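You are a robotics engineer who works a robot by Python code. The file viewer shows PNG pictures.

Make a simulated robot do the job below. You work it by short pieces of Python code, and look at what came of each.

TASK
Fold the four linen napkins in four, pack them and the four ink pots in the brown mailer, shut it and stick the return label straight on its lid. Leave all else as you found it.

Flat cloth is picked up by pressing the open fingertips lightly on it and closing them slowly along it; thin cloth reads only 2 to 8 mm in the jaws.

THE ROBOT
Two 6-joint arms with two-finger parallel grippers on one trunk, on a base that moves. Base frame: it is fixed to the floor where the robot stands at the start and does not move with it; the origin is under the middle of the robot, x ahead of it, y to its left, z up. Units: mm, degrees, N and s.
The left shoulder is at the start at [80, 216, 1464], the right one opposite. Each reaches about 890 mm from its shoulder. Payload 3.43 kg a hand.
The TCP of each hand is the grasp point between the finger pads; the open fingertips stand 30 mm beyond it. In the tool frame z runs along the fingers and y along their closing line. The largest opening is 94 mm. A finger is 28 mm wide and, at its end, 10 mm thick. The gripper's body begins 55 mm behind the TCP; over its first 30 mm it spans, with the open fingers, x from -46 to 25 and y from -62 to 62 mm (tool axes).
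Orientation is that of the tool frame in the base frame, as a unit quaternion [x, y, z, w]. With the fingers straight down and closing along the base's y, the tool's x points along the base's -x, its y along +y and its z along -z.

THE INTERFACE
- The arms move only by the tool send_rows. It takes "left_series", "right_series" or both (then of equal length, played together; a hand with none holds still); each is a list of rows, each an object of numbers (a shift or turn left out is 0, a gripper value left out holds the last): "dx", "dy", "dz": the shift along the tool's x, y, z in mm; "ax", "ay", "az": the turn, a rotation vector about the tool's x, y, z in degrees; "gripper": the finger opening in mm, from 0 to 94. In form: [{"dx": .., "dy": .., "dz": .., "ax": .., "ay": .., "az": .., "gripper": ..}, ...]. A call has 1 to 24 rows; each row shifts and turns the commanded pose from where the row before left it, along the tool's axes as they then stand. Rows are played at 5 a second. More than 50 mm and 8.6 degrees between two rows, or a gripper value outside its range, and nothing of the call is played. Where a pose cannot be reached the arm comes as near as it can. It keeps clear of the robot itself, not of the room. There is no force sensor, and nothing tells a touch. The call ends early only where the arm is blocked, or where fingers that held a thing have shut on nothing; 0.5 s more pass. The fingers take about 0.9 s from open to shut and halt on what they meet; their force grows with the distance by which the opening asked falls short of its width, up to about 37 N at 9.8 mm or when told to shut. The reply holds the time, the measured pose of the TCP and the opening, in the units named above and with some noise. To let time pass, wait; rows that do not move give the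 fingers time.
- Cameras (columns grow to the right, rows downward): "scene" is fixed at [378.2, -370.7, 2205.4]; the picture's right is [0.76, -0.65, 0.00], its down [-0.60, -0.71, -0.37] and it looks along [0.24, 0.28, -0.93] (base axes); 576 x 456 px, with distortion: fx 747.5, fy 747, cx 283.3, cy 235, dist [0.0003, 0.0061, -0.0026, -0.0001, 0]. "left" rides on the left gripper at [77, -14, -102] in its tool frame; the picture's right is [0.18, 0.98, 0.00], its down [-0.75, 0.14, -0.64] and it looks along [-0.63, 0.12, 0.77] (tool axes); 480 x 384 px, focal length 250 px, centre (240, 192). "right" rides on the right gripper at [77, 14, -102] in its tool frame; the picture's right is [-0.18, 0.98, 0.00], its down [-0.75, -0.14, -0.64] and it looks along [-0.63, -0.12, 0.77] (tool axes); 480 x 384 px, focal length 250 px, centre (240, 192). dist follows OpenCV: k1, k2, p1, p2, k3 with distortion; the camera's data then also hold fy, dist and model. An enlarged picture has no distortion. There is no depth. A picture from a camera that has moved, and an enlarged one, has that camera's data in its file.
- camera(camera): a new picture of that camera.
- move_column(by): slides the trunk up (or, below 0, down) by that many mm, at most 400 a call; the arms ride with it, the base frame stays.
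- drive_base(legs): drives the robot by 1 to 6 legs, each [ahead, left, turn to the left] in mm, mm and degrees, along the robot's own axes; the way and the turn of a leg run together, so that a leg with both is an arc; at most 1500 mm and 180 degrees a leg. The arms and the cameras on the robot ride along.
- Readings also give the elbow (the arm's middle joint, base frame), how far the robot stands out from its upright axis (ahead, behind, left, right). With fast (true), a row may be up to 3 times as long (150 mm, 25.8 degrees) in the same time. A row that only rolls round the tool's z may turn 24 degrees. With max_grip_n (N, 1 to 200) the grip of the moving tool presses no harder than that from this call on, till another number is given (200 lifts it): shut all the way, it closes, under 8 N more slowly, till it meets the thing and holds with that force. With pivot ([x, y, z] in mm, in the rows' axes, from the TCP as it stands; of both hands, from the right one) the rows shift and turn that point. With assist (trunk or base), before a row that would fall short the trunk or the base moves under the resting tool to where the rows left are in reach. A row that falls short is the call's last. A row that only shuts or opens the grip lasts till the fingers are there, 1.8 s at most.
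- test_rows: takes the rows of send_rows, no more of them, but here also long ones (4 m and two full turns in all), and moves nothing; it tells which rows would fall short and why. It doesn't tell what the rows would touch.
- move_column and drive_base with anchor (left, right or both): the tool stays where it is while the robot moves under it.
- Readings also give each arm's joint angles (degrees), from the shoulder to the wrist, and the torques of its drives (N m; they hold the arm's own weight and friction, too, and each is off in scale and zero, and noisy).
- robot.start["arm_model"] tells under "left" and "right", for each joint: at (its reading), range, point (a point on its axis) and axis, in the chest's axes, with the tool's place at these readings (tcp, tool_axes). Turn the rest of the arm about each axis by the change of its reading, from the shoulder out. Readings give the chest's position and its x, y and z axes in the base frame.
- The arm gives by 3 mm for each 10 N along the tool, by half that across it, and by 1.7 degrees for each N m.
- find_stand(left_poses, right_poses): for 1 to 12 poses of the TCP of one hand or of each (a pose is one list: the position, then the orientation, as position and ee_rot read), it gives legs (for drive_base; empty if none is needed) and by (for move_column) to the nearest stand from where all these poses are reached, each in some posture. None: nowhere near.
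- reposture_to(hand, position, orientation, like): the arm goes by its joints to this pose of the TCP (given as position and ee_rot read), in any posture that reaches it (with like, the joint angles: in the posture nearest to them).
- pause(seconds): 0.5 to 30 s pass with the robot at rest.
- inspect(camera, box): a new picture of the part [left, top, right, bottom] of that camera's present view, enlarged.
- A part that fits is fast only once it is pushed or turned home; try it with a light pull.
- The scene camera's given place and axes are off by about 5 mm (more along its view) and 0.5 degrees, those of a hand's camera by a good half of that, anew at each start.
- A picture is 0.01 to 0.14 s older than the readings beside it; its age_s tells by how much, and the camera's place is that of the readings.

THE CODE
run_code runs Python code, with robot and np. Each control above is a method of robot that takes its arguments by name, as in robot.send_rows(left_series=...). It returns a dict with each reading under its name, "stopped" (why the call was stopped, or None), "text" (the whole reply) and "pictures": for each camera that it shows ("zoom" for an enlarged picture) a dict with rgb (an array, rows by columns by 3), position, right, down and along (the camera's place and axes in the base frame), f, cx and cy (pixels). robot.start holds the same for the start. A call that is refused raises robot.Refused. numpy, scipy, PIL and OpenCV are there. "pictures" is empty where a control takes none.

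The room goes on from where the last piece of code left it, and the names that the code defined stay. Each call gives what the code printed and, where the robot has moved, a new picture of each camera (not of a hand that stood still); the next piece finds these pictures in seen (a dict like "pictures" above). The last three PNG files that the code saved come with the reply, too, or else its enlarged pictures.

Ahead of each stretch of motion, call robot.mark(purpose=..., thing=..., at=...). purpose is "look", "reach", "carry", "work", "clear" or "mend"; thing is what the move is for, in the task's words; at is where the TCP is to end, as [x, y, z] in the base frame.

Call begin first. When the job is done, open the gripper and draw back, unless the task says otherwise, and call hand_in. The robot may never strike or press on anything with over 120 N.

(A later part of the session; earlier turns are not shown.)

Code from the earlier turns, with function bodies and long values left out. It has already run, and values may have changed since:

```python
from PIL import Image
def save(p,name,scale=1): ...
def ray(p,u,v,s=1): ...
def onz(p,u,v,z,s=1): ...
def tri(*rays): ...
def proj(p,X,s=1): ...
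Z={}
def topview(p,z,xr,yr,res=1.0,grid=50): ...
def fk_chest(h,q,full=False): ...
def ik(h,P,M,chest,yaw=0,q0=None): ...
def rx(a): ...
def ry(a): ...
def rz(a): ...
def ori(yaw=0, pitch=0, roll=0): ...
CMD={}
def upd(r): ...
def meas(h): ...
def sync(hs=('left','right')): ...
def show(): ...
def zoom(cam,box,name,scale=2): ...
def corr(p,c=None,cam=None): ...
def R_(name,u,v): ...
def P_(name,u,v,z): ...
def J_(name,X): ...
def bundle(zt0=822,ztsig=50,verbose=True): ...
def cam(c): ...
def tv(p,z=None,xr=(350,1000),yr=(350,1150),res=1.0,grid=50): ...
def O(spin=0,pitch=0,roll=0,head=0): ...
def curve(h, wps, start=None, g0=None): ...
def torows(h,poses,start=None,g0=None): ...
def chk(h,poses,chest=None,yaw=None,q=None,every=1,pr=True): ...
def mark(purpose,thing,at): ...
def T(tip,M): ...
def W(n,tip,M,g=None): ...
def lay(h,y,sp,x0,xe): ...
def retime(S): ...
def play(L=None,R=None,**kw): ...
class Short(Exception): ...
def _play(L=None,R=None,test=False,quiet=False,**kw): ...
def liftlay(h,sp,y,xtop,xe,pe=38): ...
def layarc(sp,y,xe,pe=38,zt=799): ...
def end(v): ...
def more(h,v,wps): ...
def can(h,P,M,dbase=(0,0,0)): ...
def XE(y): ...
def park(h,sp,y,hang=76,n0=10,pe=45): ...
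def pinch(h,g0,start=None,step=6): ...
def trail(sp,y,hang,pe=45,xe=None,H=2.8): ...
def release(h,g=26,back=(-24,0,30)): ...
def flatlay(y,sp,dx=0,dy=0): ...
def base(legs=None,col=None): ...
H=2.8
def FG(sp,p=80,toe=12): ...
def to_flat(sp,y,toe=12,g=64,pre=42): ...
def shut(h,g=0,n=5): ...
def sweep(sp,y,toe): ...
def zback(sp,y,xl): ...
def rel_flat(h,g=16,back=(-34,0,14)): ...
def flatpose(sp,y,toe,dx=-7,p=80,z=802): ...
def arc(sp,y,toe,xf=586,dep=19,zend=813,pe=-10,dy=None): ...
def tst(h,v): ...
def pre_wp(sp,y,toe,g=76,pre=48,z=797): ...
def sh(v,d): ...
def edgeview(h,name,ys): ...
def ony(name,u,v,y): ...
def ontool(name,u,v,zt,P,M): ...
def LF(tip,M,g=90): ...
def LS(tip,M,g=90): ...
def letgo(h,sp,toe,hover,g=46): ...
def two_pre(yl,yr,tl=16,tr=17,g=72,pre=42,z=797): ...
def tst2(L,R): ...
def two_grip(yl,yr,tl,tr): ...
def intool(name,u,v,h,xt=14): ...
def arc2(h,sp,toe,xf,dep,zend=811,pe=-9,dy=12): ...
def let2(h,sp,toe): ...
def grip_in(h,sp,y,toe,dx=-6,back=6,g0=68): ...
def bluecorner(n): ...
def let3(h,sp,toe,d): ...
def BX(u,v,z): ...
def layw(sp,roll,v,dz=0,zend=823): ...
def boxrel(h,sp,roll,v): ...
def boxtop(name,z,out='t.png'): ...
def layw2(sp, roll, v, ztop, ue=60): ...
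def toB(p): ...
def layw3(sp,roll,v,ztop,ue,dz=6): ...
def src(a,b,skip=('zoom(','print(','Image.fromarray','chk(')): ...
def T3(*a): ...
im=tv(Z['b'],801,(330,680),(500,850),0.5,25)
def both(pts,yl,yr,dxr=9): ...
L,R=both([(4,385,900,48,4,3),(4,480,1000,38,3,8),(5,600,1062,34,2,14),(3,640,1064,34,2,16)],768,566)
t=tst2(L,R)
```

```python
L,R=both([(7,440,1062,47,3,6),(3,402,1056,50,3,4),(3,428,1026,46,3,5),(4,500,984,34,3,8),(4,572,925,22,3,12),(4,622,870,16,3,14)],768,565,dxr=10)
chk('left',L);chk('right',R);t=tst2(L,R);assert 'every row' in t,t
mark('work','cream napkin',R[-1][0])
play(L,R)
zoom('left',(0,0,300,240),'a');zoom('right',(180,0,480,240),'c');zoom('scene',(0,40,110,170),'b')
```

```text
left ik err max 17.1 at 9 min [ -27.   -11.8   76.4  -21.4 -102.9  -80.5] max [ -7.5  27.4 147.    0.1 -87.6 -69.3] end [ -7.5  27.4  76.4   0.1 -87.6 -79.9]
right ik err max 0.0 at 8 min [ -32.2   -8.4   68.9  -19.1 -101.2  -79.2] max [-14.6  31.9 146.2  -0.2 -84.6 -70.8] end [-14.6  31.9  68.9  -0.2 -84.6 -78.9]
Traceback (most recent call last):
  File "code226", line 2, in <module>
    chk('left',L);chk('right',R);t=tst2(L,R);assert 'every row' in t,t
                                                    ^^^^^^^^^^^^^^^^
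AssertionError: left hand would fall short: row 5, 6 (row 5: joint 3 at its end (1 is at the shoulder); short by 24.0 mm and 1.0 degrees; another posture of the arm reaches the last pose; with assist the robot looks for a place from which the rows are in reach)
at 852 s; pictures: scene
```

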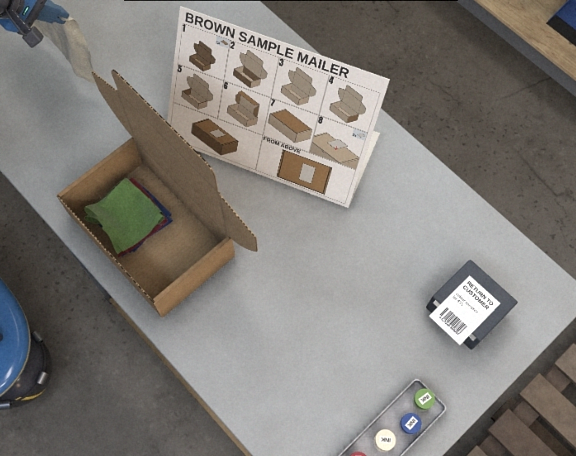

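```python
L,R=both([(6,480,1060,44,3,8),(3,446,1054,45,3,6),(3,470,1026,42,3,7),(4,540,984,32,3,10),(4,610,925,22,3,14),(4,658,870,18,3,16)],768,565,dxr=10)
chk('left',L);chk('right',R);t=tst2(L,R);assert 'every row' in t,t
mark('work','cream napkin',R[-1][0])
play(L,R)
zoom('left',(0,0,300,240),'a');zoom('scene',(0,40,110,170),'b')
im=tv(Z['b'],801,(380,730),(500,850),0.5,25);Image.fromarray(im).save('t.png')
```

```text
left ik err max 0.0 at 13 min [ -19.1   -2.6   67.6  -12.6 -102.7  -80.6] max [ -6.9  32.4 143.6  -0.1 -81.8 -75.8] end [ -6.9  32.4  67.6  -0.1 -81.8 -80.5]
right ik err max 0.0 at 12 min [ -26.3    1.3   58.8  -13.5 -100.9  -79.4] max [-14.   37.5 139.1  -0.4 -78.  -74.9] end [-14.   37.5  58.8  -0.4 -78.  -79.4]
left [648.4 786.7 898.6] err [-0.3  1.6  0.1] rot [-0.3 -0.2 -0. ] gap 1.7 q [ -6.8  32.3   0.   67.8   0.2 -81.5 -80.8] tq [-1.39, 20.02, -0.54, 6.62, -0.01, 0.18, -0.01]
right [658.1 581.5 900.8] err [-0.7  2.5  2.3] rot [ 0.4 -0.1 -0.1] gap 1.7 q [-14.1  37.1   0.   59.8  -0.6 -78.3 -79.2] tq [-0.48, 18.07, -0.74, 6.69, -0.1, 0.4, -0.04]
t 857.7 base [-35.5, 646.4, -0.2] chest [-36.8, 644.8, 1359.9] stopped None
at 858 s; pictures: scene, right, left, a.png, b.png, t.png
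```

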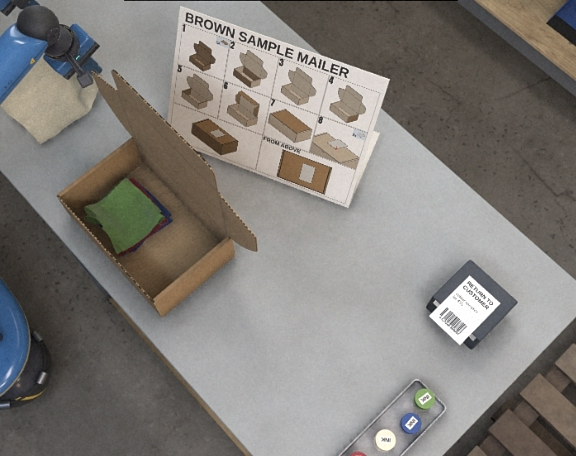

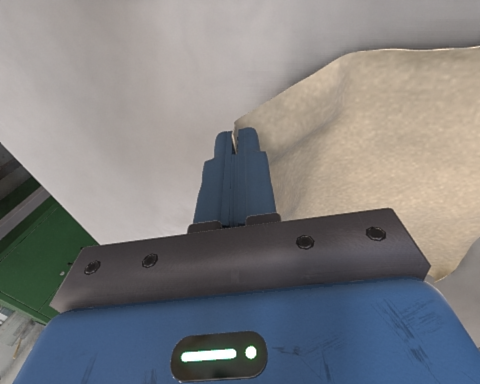

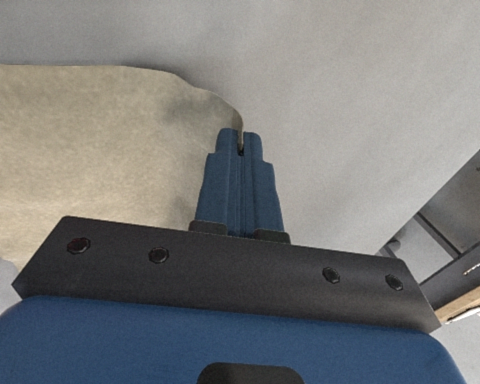

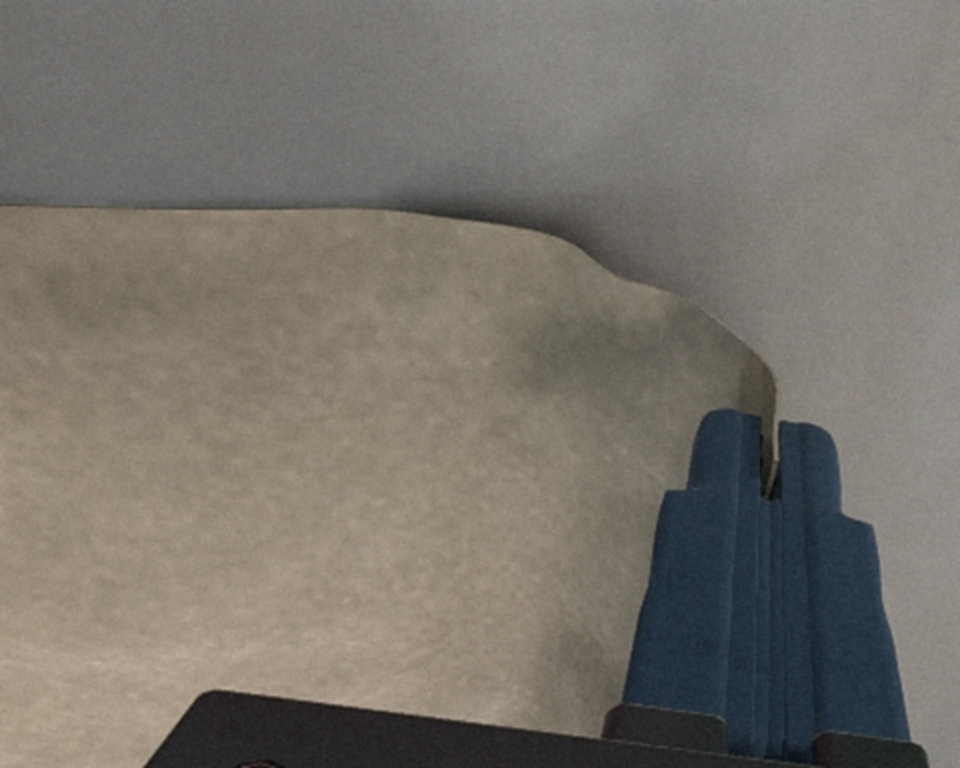

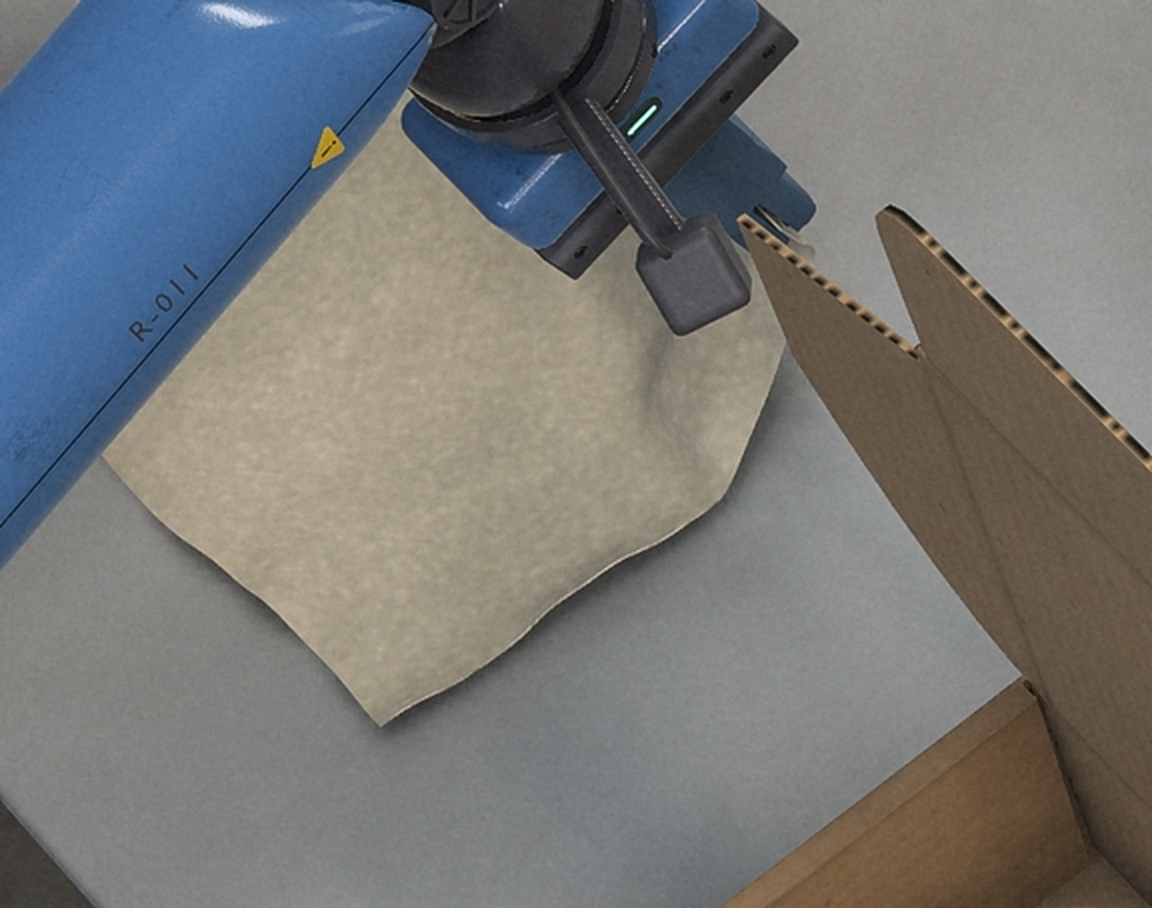

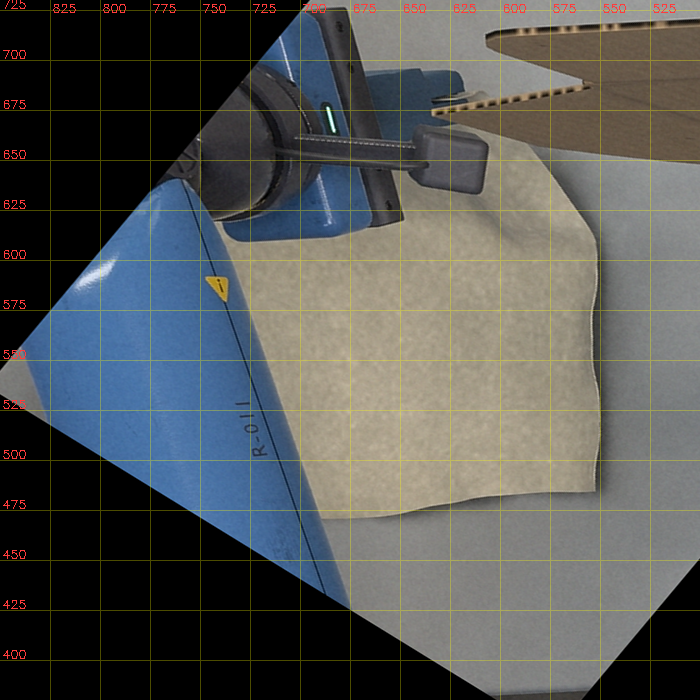

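```python
print(P_('a',0,205,801),P_('a',370,208,801))
L,R=both([(3,625,897,24,3,14),(4,565,902,34,3,12),(4,515,868,46,3,10)],768,563,dxr=12)
t=tst2(L,R);assert 'every row' in t,t
mark('work','cream napkin',R[-1][0])
play(L,R)
zoom('left',(60,0,340,224),'a');zoom('right',(160,0,440,224),'c');zoom('scene',(0,40,110,170),'b')
```

```text
[534.3 793.3 801. ] [593.5 801.4 801. ]
left [493.5 779.4 889. ] err [0.1 0.9 0.2] rot [0.1 0.  0.1] gap 1.7 q [-14.4  -6.8   0.  109.9 -11.1 -58.3 -72.1] tq [-0.32, 8.92, -0.94, 6.91, -0.02, 0.76, -0.12]
right [505.3 573.1 890.4] err [-0.3  2.7  1.6] rot [ 0.1  0.1 -0. ] gap 1.7 q [-21.9  -2.5   0.  105.7 -12.6 -58.6 -70.1] tq [0.31, 7.92, -0.71, 7.22, -0.17, 0.89, -0.13]
t 860.9 base [-35.5, 646.4, -0.2] chest [-35.8, 644.9, 1359.9] stopped None
at 861 s; pictures: scene, right, left, a.png, c.png, b.png
```

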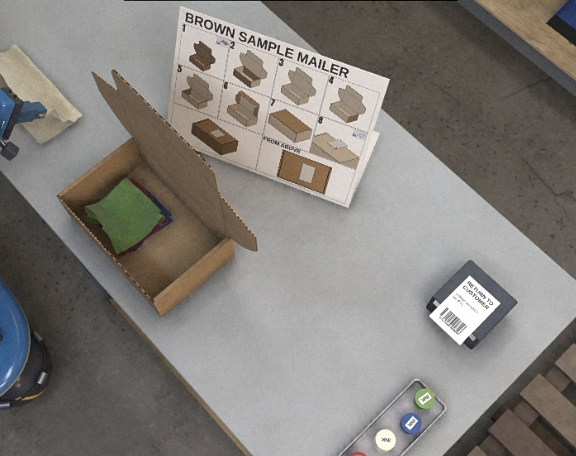

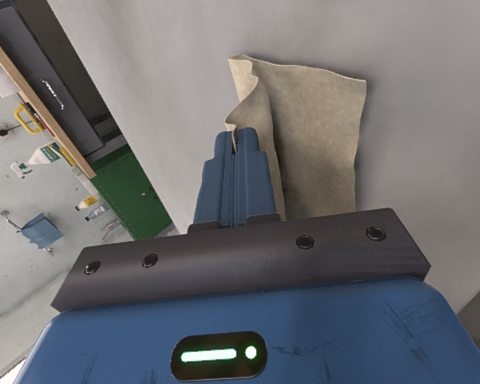

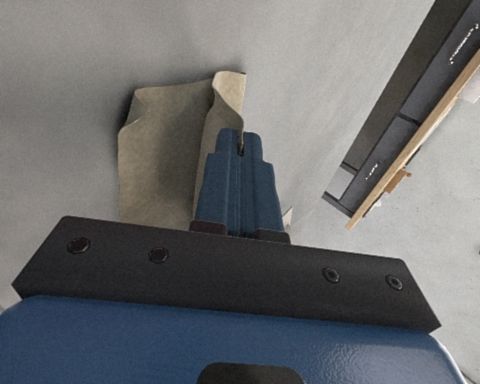

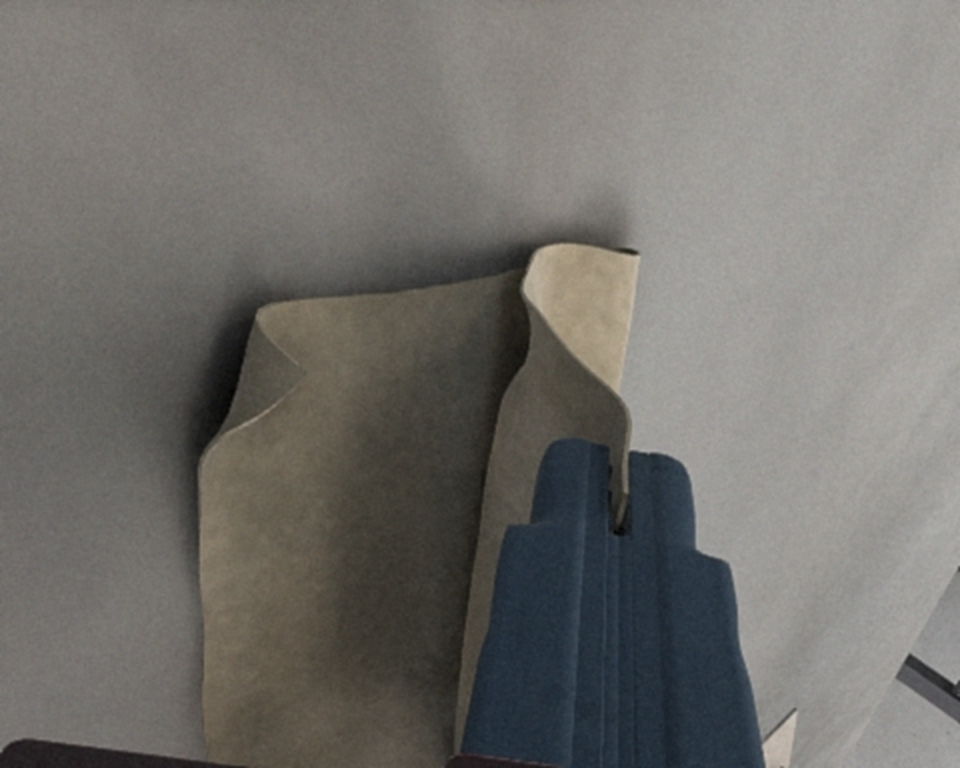

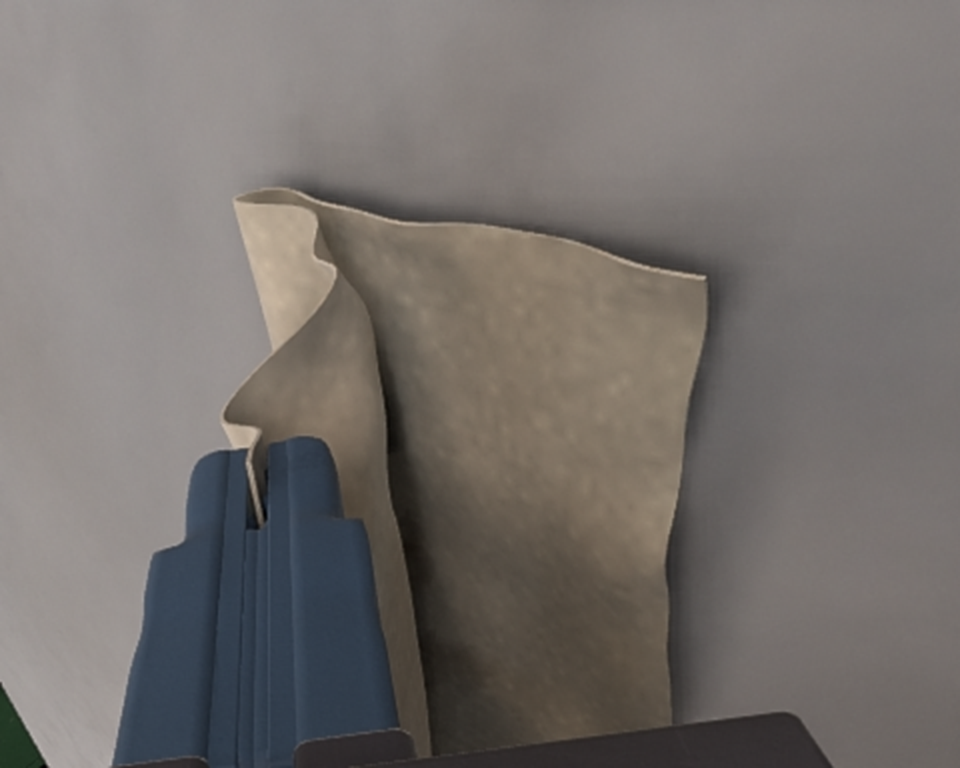

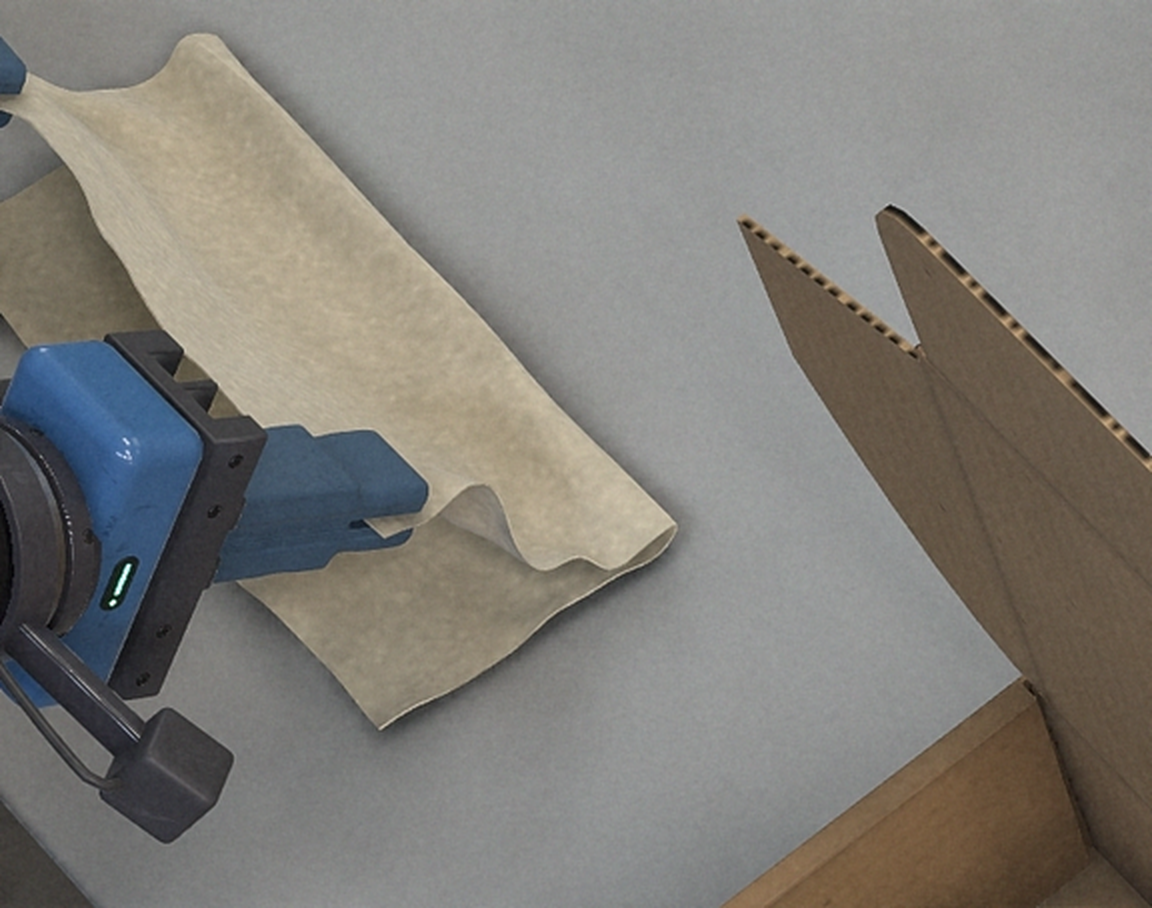

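```python
print(P_('a',260,310,803),P_('a',202,462,803),P_('a',300,367,822),P_('a',205,700,802),P_('c',706,277,803))
L=curve('left',[W(3,(524,777,836),O(-90,34,-2,head=H)),W(3,(516,776,810),O(-90,26,0,head=H)),W(4,(484,776,810.5),O(-90,38,0,head=H)),W(3,(489,776,812.5),O(-90,54,0,head=H))])
R=curve('right',[W(4,(523,571,842),O(90,48,2,head=H)),W(5,(507,570,818),O(90,53,0,head=H)),W(4,(503,570,811.5),O(90,55,0,head=H))])
t=tst2(L,R);assert 'every row' in t,t
mark('work','cream napkin',R[-1][0])
play(L,R)
zoom('left',(130,20,340,190),'a');zoom('right',(140,20,350,190),'c');zoom('scene',(0,40,110,170),'b')
```

```text
[488.8 791.5 803. ] [476.2 764.3 803. ] [485.2 790.1 822. ] [472.1 703.5 802. ] [487.1 552.  803. ]
left [464.6 775.9 829.9] err [-0.2  1.1 -0.2] rot [ 0.  -0.2 -0. ] gap 1.7 q [-19.8 -12.9   0.  100.9 -29.  -39.9 -53.2] tq [-0.52, 6.35, -0.77, 6.59, -0.24, 0.87, -0.01]
right [478.9 571.1 829.6] err [0.4 2.3 0.9] rot [ 0.2 -0.   0.2] gap 1.7 q [-26.6  -8.5   0.   96.3 -31.4 -39.4 -50.5] tq [-0.15, 5.95, -0.69, 7.14, -0.39, 0.83, -0.14]
t 864.2 base [-35.5, 646.4, -0.2] chest [-36.3, 644.8, 1359.9] stopped None
at 864 s; pictures: scene, right, left, a.png, c.png, b.png
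```

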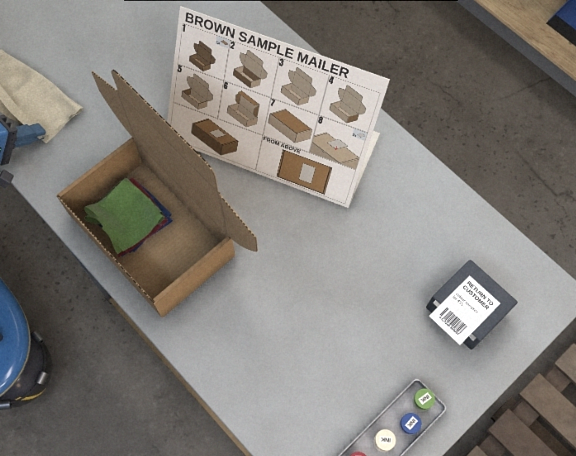

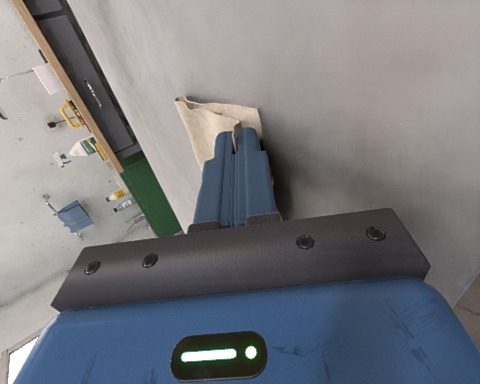

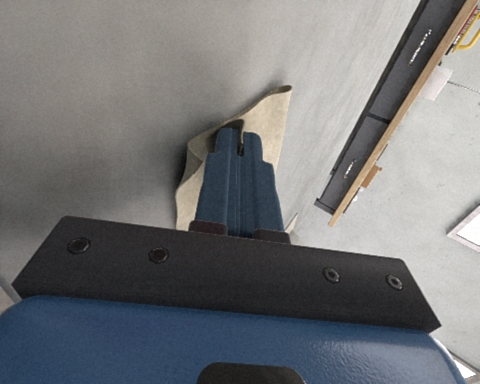

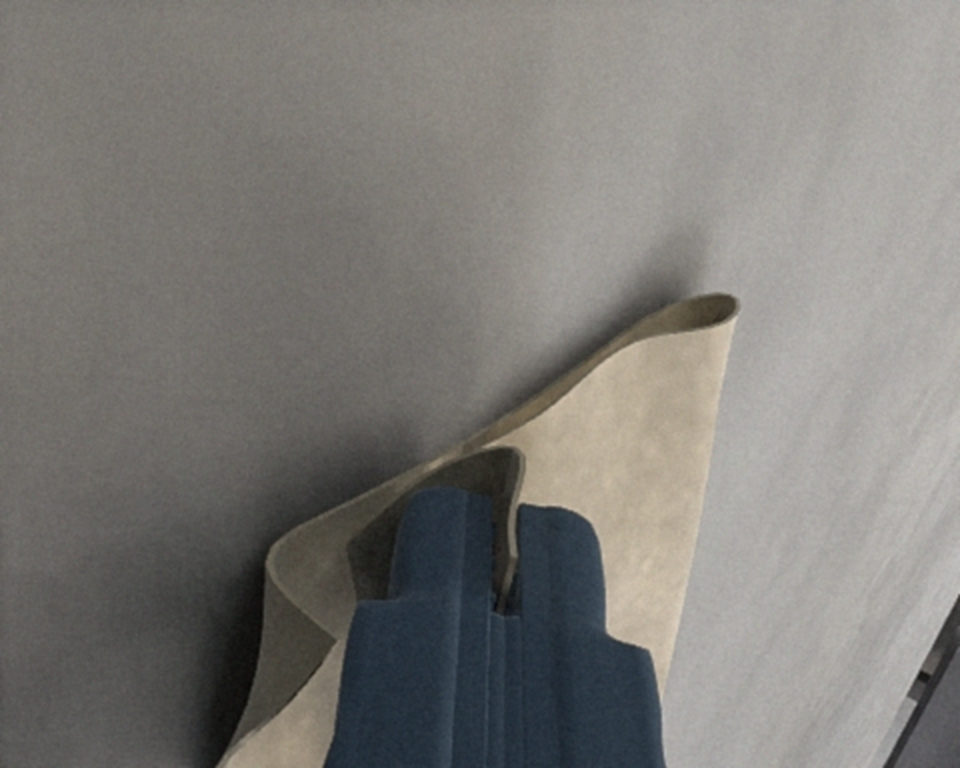

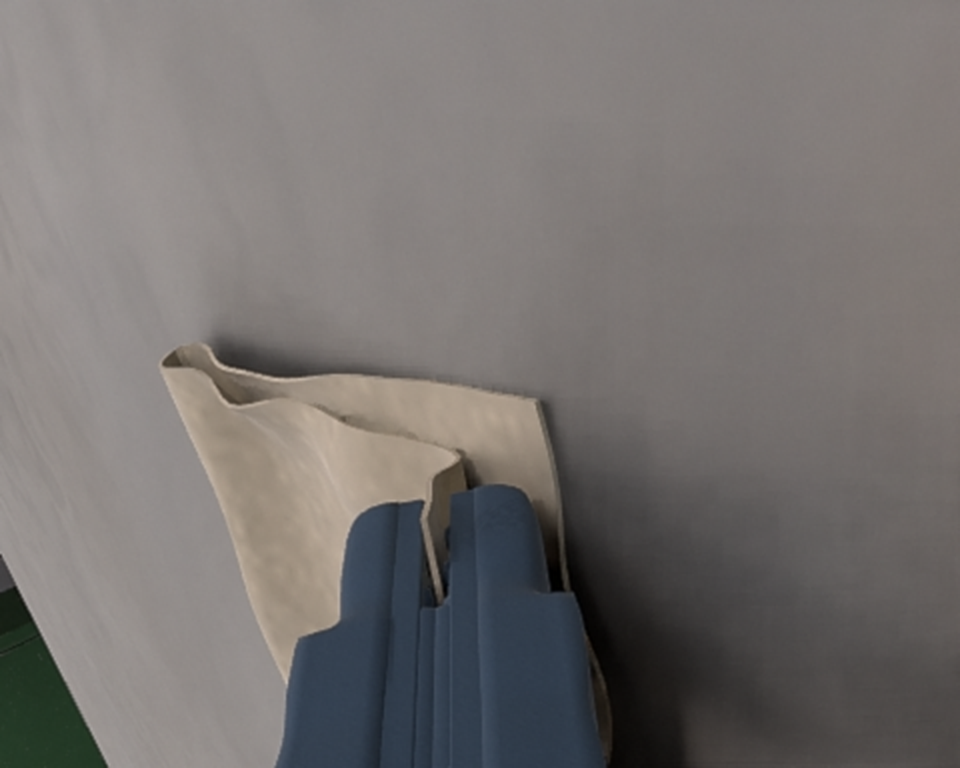

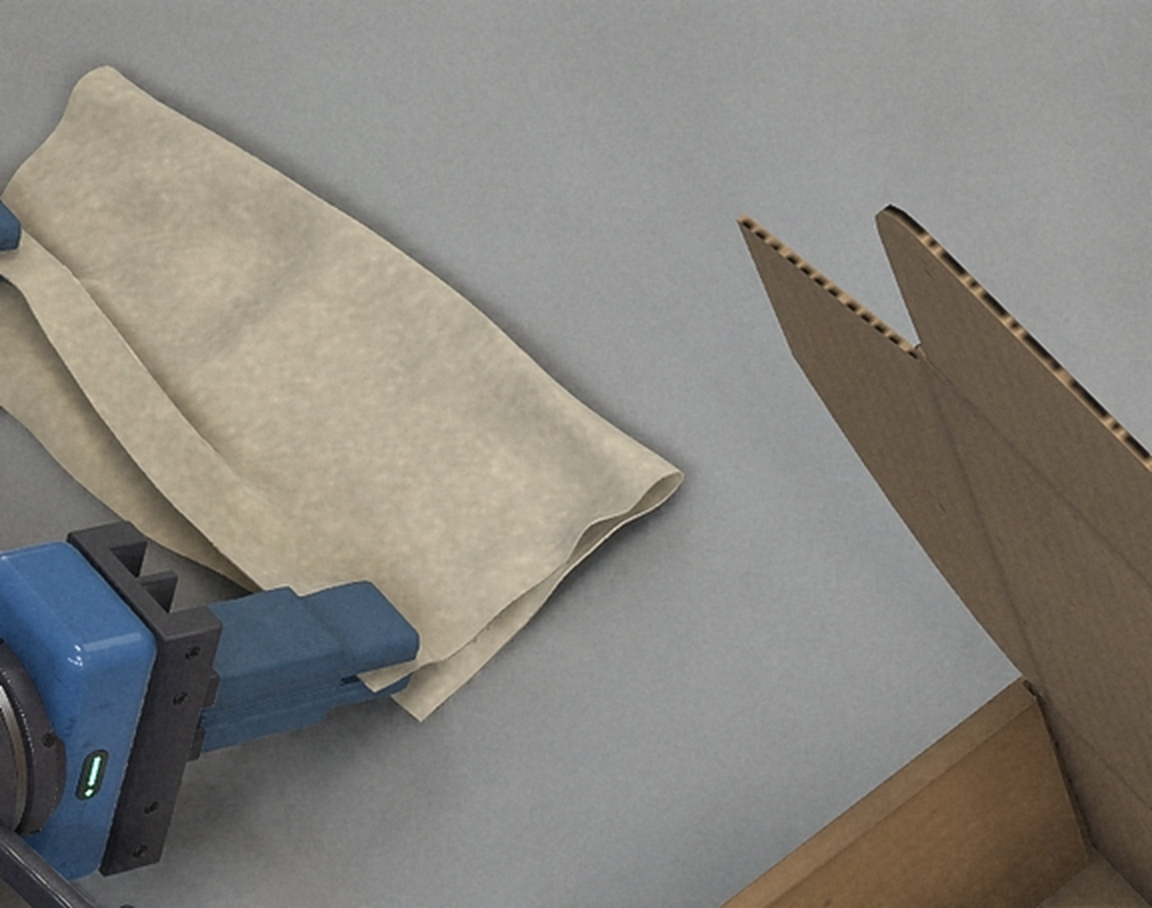

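```python
print('hinge',P_('a',272,550,806),P_('a',230,750,804),'tip',[P_('a',335,640,z) for z in (815,822)])
print('left edge',P_('a',440,458,802),P_('a',600,350,802),P_('a',735,300,808))
print('LR corner',T3(('c',538,400),('b',420,720)),'crease R',T3(('c',162,365),('b',683,477)),'crease L',T3(('a',738,308),('b',107,66)))
im=tv(Z['b'],802,(380,730),(500,850),0.5,25);Image.fromarray(im).save('t.png')
zoom('left',(120,90,280,230),'d')
```

```text
hinge [453.5 791.  806. ] [452.3 764.4 804. ] tip [array([454.4, 784.6, 815. ]), array([445.4, 791.6, 822. ])]
left edge [486.4 792.6 802. ] [520.6 801.8 802. ] [548.2 808.3 808. ]
LR corner (array([495.1, 546.4, 802. ]), array([0.4, 0.4])) crease R (array([604. , 563.7, 809.3]), array([2.5, 2.5])) crease L (array([549.3, 806.8, 808.2]), array([0.4, 0.4]))
at 864 s; pictures: t.png, d.png
```

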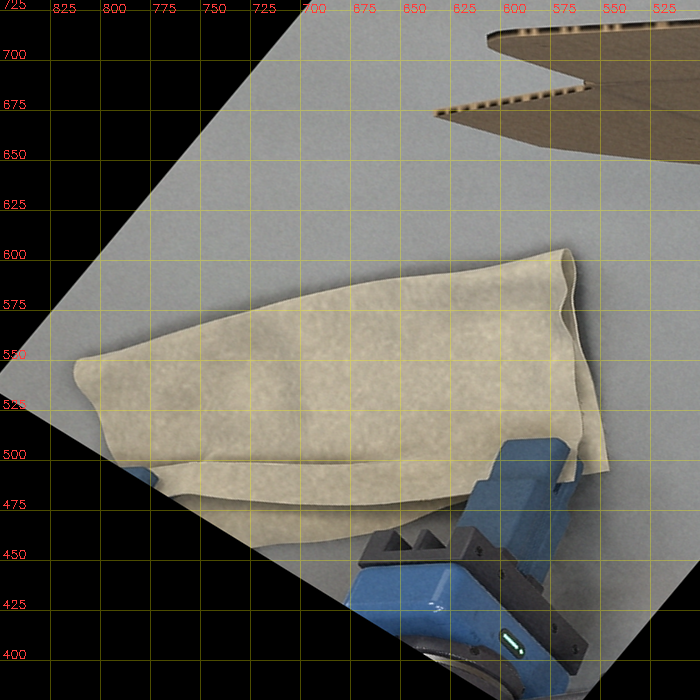

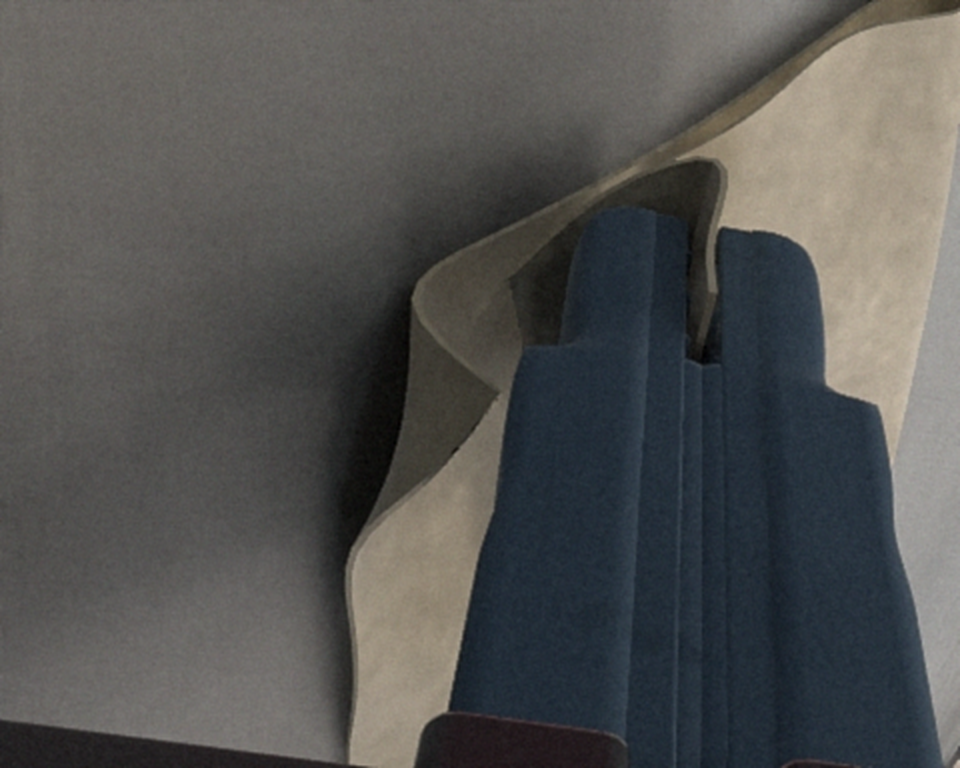

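```python
L=curve('left',[W(4,(503,778,862),O(-90,42,0,head=6)),W(3,(497,777,888),O(-90,36,0,head=10)),W(4,(472,773,866),O(-90,32,0,head=13)),W(3,(476,773,832),O(-90,26,0,head=13)),W(2,(477,773,811),O(-90,26,0,head=13))])
R=curve('right',[W(4,(524,573,848),O(90,48,0,head=6)),W(3,(536,575,878),O(90,44,0,head=10)),W(4,(517,572,856),O(90,50,0,head=13)),W(3,(510,570,828),O(90,54,0,head=13)),W(2,(510,570,811.5),O(90,55,0,head=13))])
print([round(float(np.linalg.norm(a[0]+30*a[1][:,2]-b[0]-30*b[1][:,2]))) for a,b in zip(L,R)])
t=tst2(L,R);assert 'every row' in t,t
mark('mend','cream napkin',R[-1][0])
play(L,R)
zoom('left',(120,20,350,205),'a');zoom('right',(140,20,350,190),'c');zoom('scene',(0,40,110,170),'b')
```

```text
[207, 207, 206, 207, 207, 206, 206, 206, 206, 206, 206, 206, 206, 206, 206, 206]
left [464.1 771.3 837.5] err [-0.1  1.3 -0.5] rot [-0.3 -0.1  0.1] gap 1.7 q [-18.2  -1.    0.  102.  -13.5 -78.4 -58.8] tq [-0.2, 9.15, -0.45, 6.24, -0.12, 0.52, -0.1]
right [486.1 567.5 829.9] err [0.  3.  1.2] rot [ 0.3  0.1 -0.2] gap 1.7 q [-19.9  -8.9   0.   96.7 -10.6 -33.2 -77.4] tq [-0.37, 5.98, -0.66, 7.31, -0.09, 0.98, -0.15]
t 867.8 base [-35.5, 646.4, -0.2] chest [-36.4, 644.8, 1359.9] stopped None
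at 868 s; pictures: scene, right, left, a.png, c.png, b.png
```

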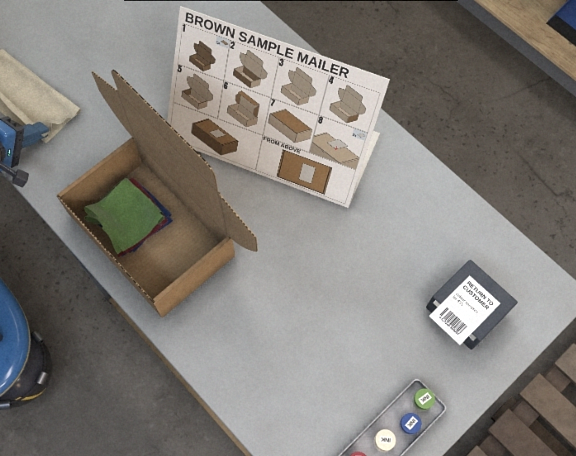

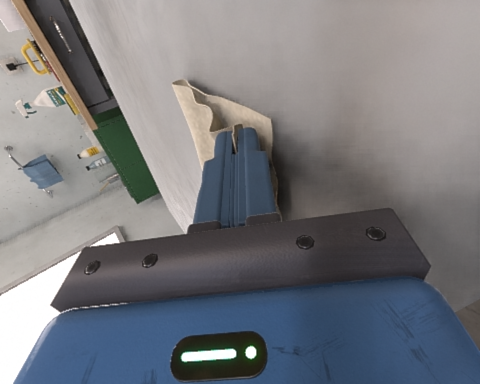

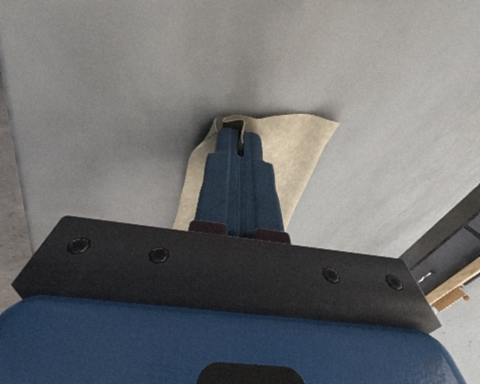

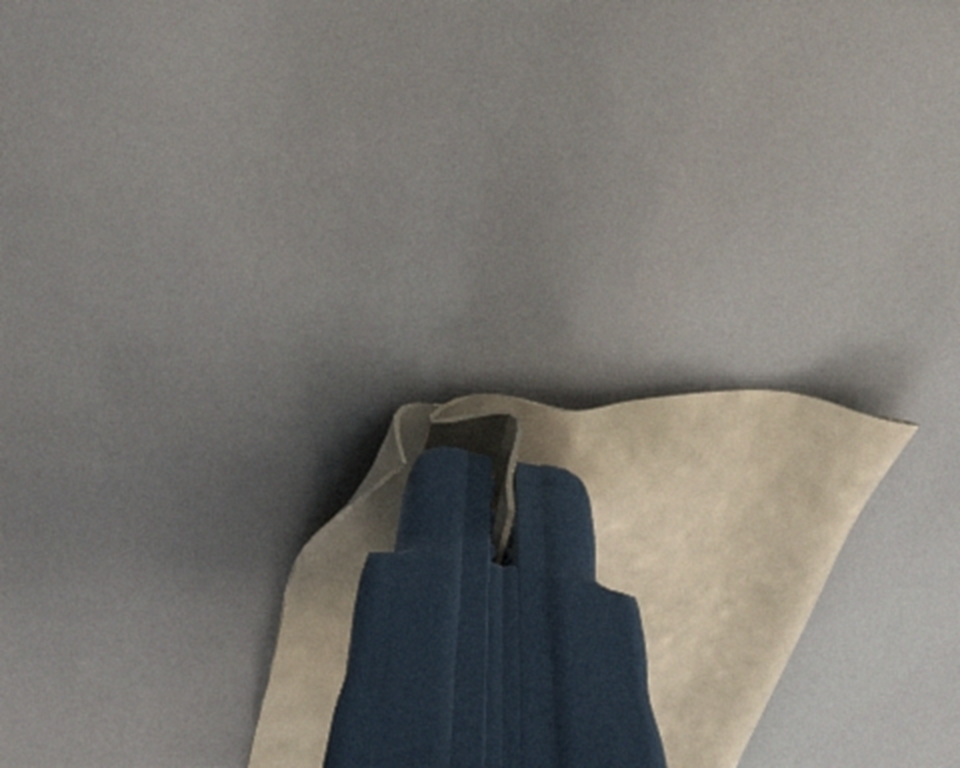

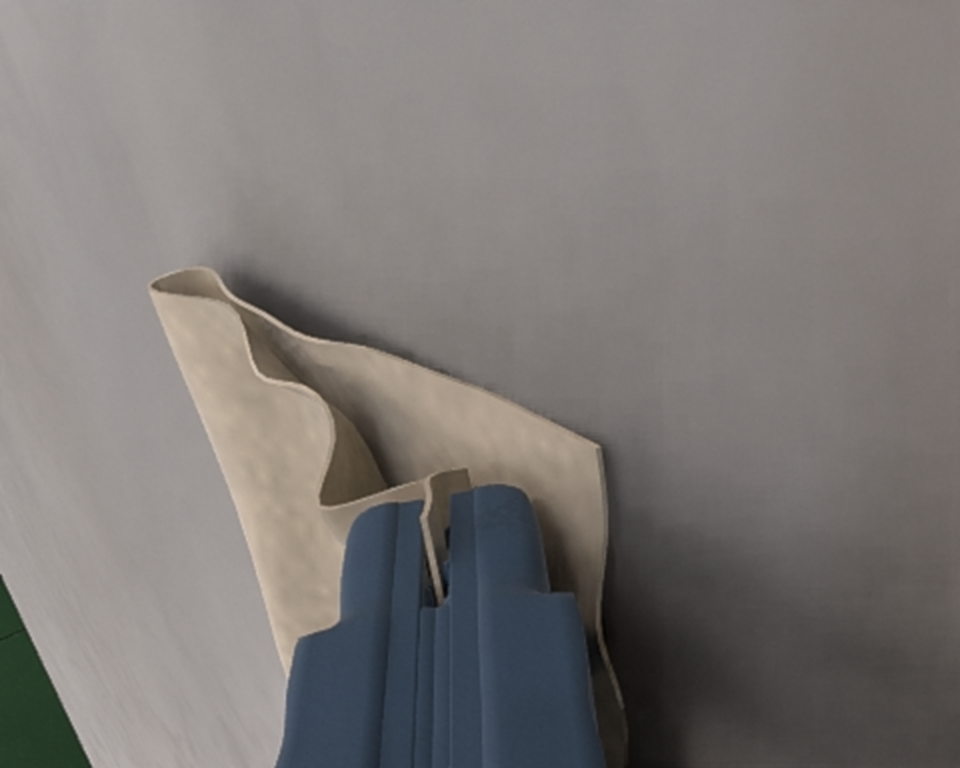

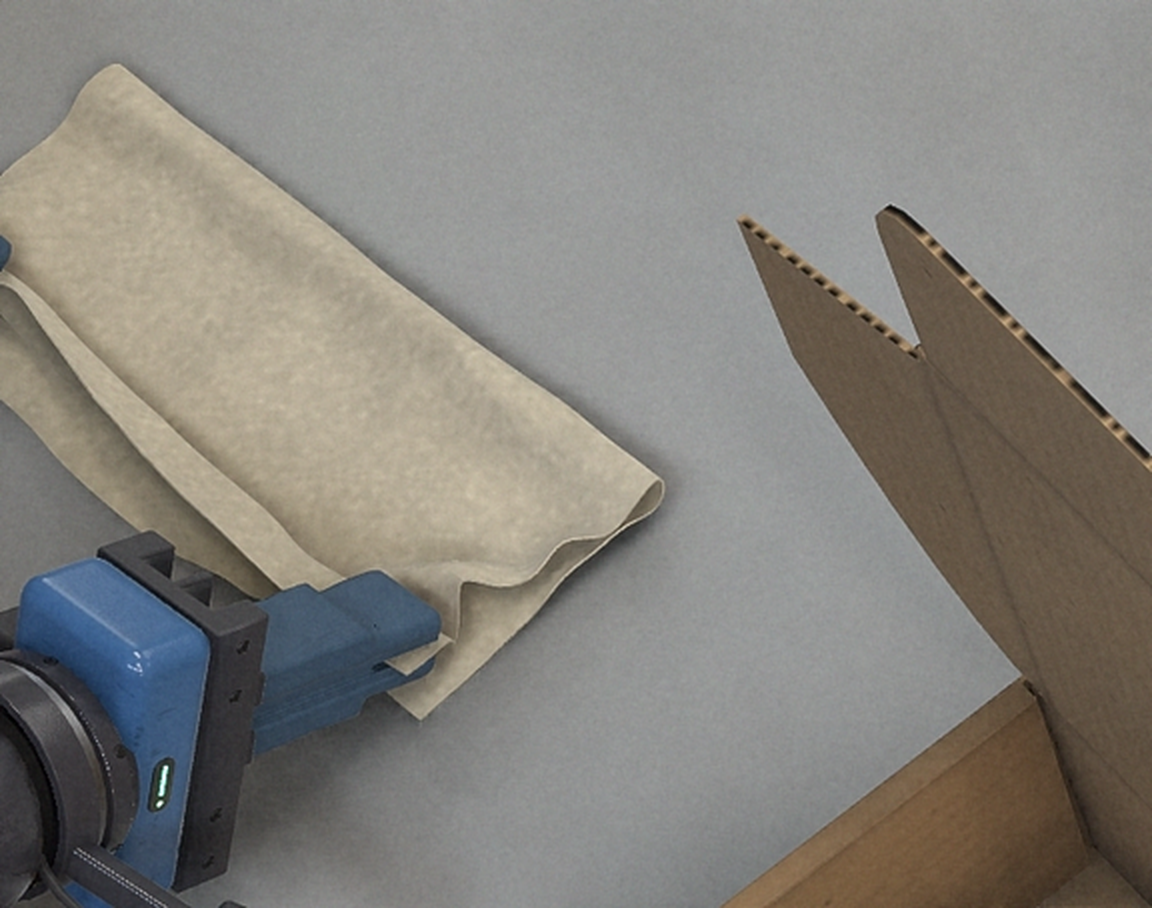

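```python
P,M=CMD['right'];P=P+[-6,-2,0.5];up=M[:,1]*np.sign(M[2,1])
R=[(P+[3,1,0.5],M,0.),(P,M,0.),(P+up*3,M,12.),(P+up*6,M,16.),(P+up*7,M,16.),(P+up*7.2,M,16.)]
bk=np.array([-np.cos(np.radians(13)),-np.sin(np.radians(13)),0])
R=more('right',R,[(3,P+up*7+bk*32+[0,0,12],M,16)])
n0=len(R)
R=more('right',R,[W(5,(490,590,872),O(62,30,0,head=13),50),W(7,(524,660,845),O(0,0,0,head=13),90),(2,(524,664,838),None,90),(2,(524,664,828.8),None,90),(1,(524,664,828.7),None,90)])
chk('right',R);t=tst('right',R);print(t);assert 'every row' in t
mark('clear','cream napkin',R[n0-1][0]);play(None,R[:n0],quiet=True)
mark('reach','cream napkin',R[-1][0]);play(None,R[n0:])
zoom('left',(120,20,350,205),'a');zoom('right',(0,0,480,300),'c');zoom('scene',(0,40,110,170),'b')
```

```text
right ik err max 0.0 at 8 min [-26.8 -14.6  59.6  -9.8 -99.2 -79. ] max [-19.4  30.9 111.2   0.  -33.2  13. ] end [-26.2  30.9  59.6   0.  -90.4  13. ]
every row is in reach
left [463.6 771.2 837.9] err [-0.6  1.2 -0.1] rot [-0.3 -0.1  0.1] gap 1.7 q [-18.2  -1.    0.  102.  -13.5 -78.5 -58.9] tq [-0.59, 9.79, -0.49, 6.2, -0.19, 0.49, 0.02]
right [524.5 666.6 831.7] err [0.5 2.6 3. ] rot [ 0.  -0.2 -0.2] gap 90.3 q [-26.3  31.    0.   59.9   0.  -90.8  13.1] tq [-0.02, 15.1, -0.78, 4.74, 0.03, 0.22, -0.07]
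t 874.0 base [-35.5, 646.4, -0.2] chest [-37.2, 644.6, 1360.0] stopped None
at 874 s; pictures: scene, right, a.png, c.png, b.png
```

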